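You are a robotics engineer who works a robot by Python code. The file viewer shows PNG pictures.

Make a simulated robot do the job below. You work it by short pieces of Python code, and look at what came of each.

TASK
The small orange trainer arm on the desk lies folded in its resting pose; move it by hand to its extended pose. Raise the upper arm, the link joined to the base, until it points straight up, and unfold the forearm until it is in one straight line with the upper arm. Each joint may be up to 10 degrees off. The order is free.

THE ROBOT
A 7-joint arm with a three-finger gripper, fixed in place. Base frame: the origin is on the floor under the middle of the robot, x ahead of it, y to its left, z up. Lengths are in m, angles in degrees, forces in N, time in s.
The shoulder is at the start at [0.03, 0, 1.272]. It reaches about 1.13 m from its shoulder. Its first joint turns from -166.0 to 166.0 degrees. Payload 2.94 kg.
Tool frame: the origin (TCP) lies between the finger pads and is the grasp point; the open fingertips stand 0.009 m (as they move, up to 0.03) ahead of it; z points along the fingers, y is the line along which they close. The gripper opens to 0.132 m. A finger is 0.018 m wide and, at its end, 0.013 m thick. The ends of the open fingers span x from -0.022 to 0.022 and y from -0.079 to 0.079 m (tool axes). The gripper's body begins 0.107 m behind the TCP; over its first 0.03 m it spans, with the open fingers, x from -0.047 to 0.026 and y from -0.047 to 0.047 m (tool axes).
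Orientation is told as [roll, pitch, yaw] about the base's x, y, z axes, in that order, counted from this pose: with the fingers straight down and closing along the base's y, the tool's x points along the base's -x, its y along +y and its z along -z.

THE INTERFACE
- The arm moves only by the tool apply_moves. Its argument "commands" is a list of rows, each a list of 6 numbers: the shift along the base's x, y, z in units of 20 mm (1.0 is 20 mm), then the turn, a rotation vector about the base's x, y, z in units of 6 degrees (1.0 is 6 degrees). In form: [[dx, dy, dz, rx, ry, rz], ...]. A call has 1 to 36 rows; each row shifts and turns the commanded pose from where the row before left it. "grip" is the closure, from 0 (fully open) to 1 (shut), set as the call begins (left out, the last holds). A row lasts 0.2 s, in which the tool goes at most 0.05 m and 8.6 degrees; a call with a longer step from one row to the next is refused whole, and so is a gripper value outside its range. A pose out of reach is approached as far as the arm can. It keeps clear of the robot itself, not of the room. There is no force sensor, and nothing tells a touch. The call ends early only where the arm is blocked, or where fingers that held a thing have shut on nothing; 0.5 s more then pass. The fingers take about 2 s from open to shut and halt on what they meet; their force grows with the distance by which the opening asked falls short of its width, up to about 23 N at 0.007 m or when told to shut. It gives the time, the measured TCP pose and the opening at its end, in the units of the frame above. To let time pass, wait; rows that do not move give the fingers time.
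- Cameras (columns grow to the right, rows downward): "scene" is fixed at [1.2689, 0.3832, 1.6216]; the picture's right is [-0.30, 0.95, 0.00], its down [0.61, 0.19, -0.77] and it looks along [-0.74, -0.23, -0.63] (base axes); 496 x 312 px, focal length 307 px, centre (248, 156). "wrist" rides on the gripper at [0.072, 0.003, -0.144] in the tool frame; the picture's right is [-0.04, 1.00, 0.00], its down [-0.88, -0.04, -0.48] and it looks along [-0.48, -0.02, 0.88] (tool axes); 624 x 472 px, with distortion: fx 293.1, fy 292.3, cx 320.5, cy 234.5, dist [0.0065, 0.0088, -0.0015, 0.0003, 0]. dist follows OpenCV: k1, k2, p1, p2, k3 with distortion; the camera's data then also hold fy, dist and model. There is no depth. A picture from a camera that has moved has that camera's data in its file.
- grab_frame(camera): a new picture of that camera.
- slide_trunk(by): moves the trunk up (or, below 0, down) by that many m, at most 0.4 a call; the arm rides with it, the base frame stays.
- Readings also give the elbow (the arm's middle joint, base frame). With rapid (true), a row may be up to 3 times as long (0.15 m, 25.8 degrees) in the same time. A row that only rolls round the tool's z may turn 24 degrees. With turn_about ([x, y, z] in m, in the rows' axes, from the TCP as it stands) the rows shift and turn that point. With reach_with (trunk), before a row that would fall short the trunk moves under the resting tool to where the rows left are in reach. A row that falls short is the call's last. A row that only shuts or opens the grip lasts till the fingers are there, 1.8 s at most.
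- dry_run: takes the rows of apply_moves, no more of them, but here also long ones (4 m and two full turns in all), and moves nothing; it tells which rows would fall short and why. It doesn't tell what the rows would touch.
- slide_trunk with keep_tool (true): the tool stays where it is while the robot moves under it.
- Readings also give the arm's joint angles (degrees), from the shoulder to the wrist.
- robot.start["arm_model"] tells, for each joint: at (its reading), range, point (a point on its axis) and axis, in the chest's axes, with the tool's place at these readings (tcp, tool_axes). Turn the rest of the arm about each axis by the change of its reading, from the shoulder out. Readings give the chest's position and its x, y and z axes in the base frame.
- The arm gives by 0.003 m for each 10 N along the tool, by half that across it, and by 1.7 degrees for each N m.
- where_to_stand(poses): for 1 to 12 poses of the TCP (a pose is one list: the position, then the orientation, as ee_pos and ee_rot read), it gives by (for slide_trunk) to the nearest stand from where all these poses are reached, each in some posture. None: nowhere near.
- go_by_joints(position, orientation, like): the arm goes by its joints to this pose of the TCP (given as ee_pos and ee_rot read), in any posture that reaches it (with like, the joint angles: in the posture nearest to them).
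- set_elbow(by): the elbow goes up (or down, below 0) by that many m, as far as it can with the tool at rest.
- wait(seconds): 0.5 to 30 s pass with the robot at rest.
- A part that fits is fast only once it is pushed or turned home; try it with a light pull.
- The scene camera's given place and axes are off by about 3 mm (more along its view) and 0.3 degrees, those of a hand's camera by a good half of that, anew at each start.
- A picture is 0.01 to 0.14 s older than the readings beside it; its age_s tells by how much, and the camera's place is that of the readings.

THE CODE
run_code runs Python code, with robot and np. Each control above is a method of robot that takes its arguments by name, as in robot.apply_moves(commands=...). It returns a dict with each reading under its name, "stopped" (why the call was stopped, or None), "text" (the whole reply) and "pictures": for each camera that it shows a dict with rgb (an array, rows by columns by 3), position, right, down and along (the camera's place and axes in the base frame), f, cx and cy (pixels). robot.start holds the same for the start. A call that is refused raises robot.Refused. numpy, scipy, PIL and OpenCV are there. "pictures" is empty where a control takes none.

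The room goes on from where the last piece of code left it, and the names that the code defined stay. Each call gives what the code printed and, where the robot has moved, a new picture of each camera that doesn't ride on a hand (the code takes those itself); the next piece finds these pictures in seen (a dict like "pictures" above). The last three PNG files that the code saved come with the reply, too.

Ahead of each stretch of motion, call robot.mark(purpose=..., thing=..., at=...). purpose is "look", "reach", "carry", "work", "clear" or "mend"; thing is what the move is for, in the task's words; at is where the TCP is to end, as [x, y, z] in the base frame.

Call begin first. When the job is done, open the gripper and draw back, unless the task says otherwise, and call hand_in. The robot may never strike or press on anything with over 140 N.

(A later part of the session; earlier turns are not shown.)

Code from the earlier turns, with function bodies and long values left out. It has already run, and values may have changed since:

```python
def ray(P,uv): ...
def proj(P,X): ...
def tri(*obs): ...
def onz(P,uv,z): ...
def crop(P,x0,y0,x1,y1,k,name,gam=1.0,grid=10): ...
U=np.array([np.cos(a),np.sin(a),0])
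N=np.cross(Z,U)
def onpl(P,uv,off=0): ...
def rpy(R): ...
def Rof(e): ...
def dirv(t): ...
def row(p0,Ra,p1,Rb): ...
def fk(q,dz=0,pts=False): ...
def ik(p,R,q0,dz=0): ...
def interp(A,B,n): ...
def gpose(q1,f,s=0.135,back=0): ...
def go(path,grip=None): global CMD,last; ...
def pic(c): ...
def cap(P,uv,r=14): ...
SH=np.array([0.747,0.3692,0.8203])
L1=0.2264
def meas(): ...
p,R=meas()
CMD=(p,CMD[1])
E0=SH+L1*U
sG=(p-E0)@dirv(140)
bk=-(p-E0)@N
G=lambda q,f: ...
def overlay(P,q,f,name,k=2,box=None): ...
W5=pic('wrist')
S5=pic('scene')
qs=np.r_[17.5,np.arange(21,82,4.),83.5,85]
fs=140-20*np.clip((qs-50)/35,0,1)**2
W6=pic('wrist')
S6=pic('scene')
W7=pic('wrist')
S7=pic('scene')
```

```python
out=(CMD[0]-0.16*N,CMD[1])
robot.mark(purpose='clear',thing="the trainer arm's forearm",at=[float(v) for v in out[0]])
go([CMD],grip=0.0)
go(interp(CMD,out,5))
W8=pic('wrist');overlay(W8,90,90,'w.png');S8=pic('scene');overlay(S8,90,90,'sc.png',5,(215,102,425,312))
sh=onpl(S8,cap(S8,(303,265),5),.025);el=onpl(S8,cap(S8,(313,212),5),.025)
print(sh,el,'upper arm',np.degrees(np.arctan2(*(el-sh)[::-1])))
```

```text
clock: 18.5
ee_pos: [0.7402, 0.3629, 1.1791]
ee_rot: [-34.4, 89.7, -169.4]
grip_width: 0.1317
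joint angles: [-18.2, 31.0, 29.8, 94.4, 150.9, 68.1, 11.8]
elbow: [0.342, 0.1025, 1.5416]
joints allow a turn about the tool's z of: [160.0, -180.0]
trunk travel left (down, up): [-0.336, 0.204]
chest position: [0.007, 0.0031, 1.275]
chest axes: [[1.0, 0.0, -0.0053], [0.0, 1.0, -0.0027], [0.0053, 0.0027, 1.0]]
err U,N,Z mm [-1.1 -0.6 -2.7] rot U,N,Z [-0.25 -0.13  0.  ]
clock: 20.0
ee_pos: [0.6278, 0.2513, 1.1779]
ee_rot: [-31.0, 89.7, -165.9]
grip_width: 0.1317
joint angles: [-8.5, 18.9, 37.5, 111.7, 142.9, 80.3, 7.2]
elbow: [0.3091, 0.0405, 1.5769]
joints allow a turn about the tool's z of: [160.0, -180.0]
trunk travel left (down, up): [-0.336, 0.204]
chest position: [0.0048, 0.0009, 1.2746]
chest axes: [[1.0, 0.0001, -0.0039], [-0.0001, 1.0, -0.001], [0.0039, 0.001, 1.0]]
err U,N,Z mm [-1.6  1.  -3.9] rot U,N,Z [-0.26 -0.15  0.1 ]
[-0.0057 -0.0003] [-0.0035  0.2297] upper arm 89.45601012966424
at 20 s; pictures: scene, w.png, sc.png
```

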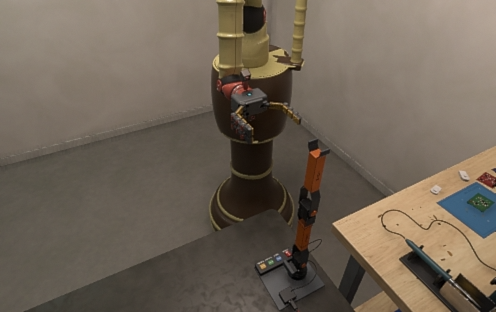

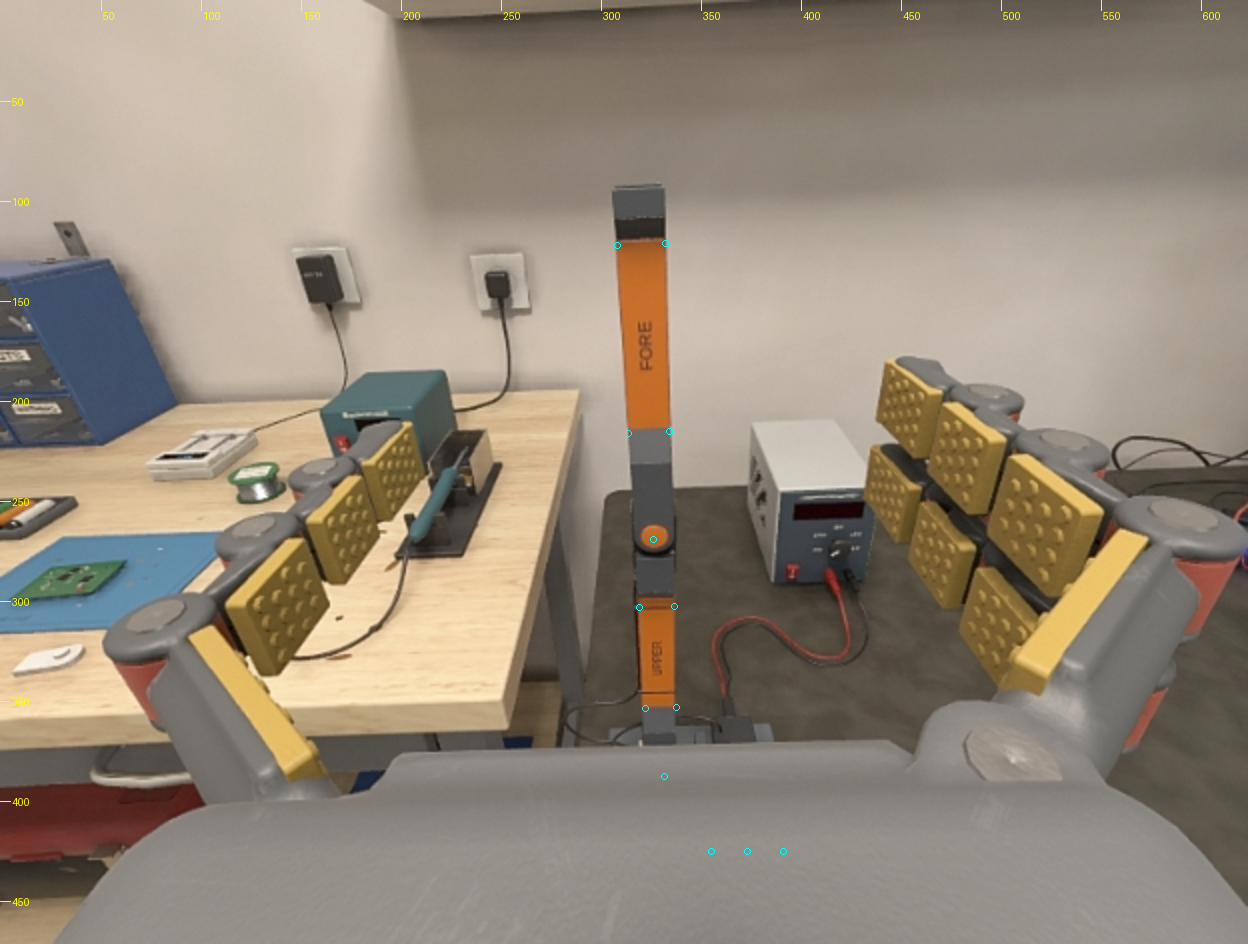

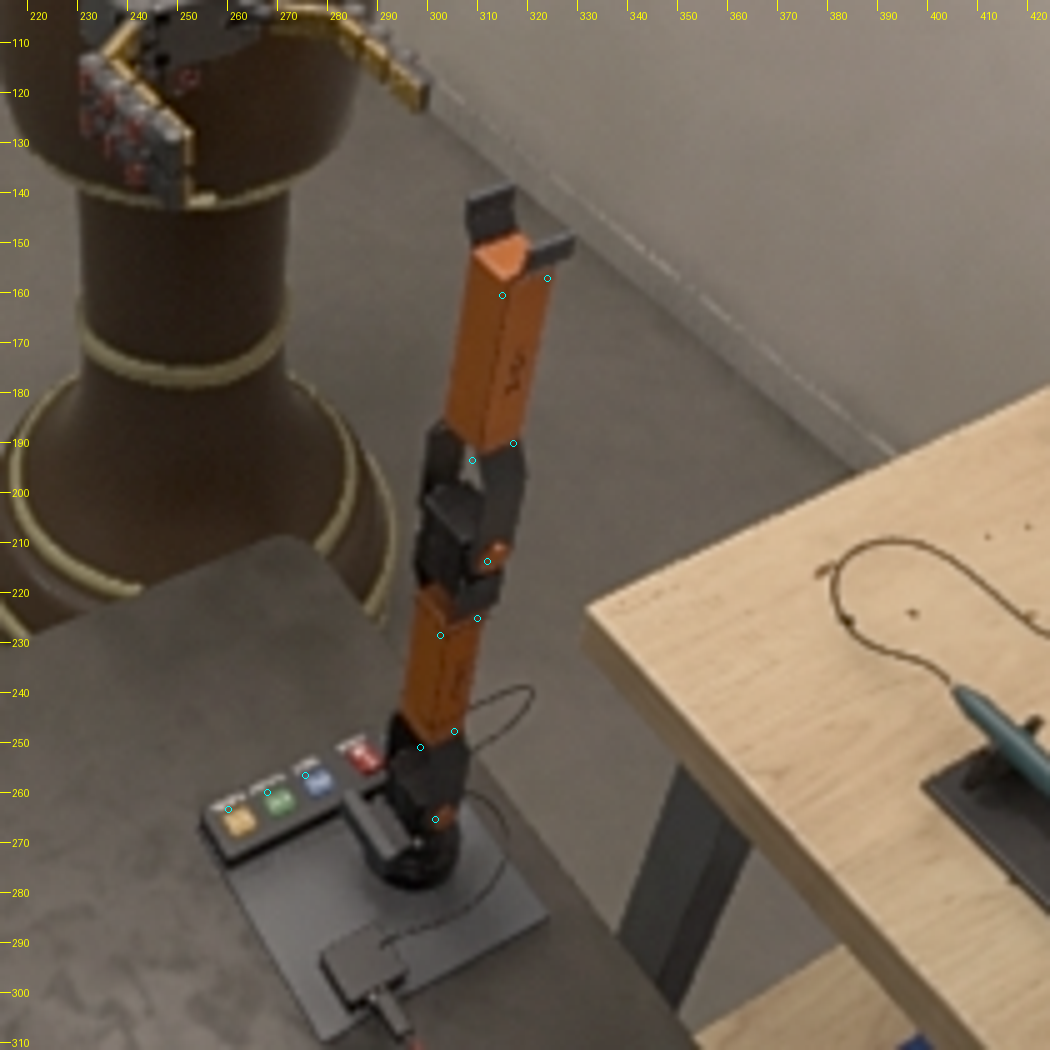

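Request:
hand_in()

```text
Handed in.
```

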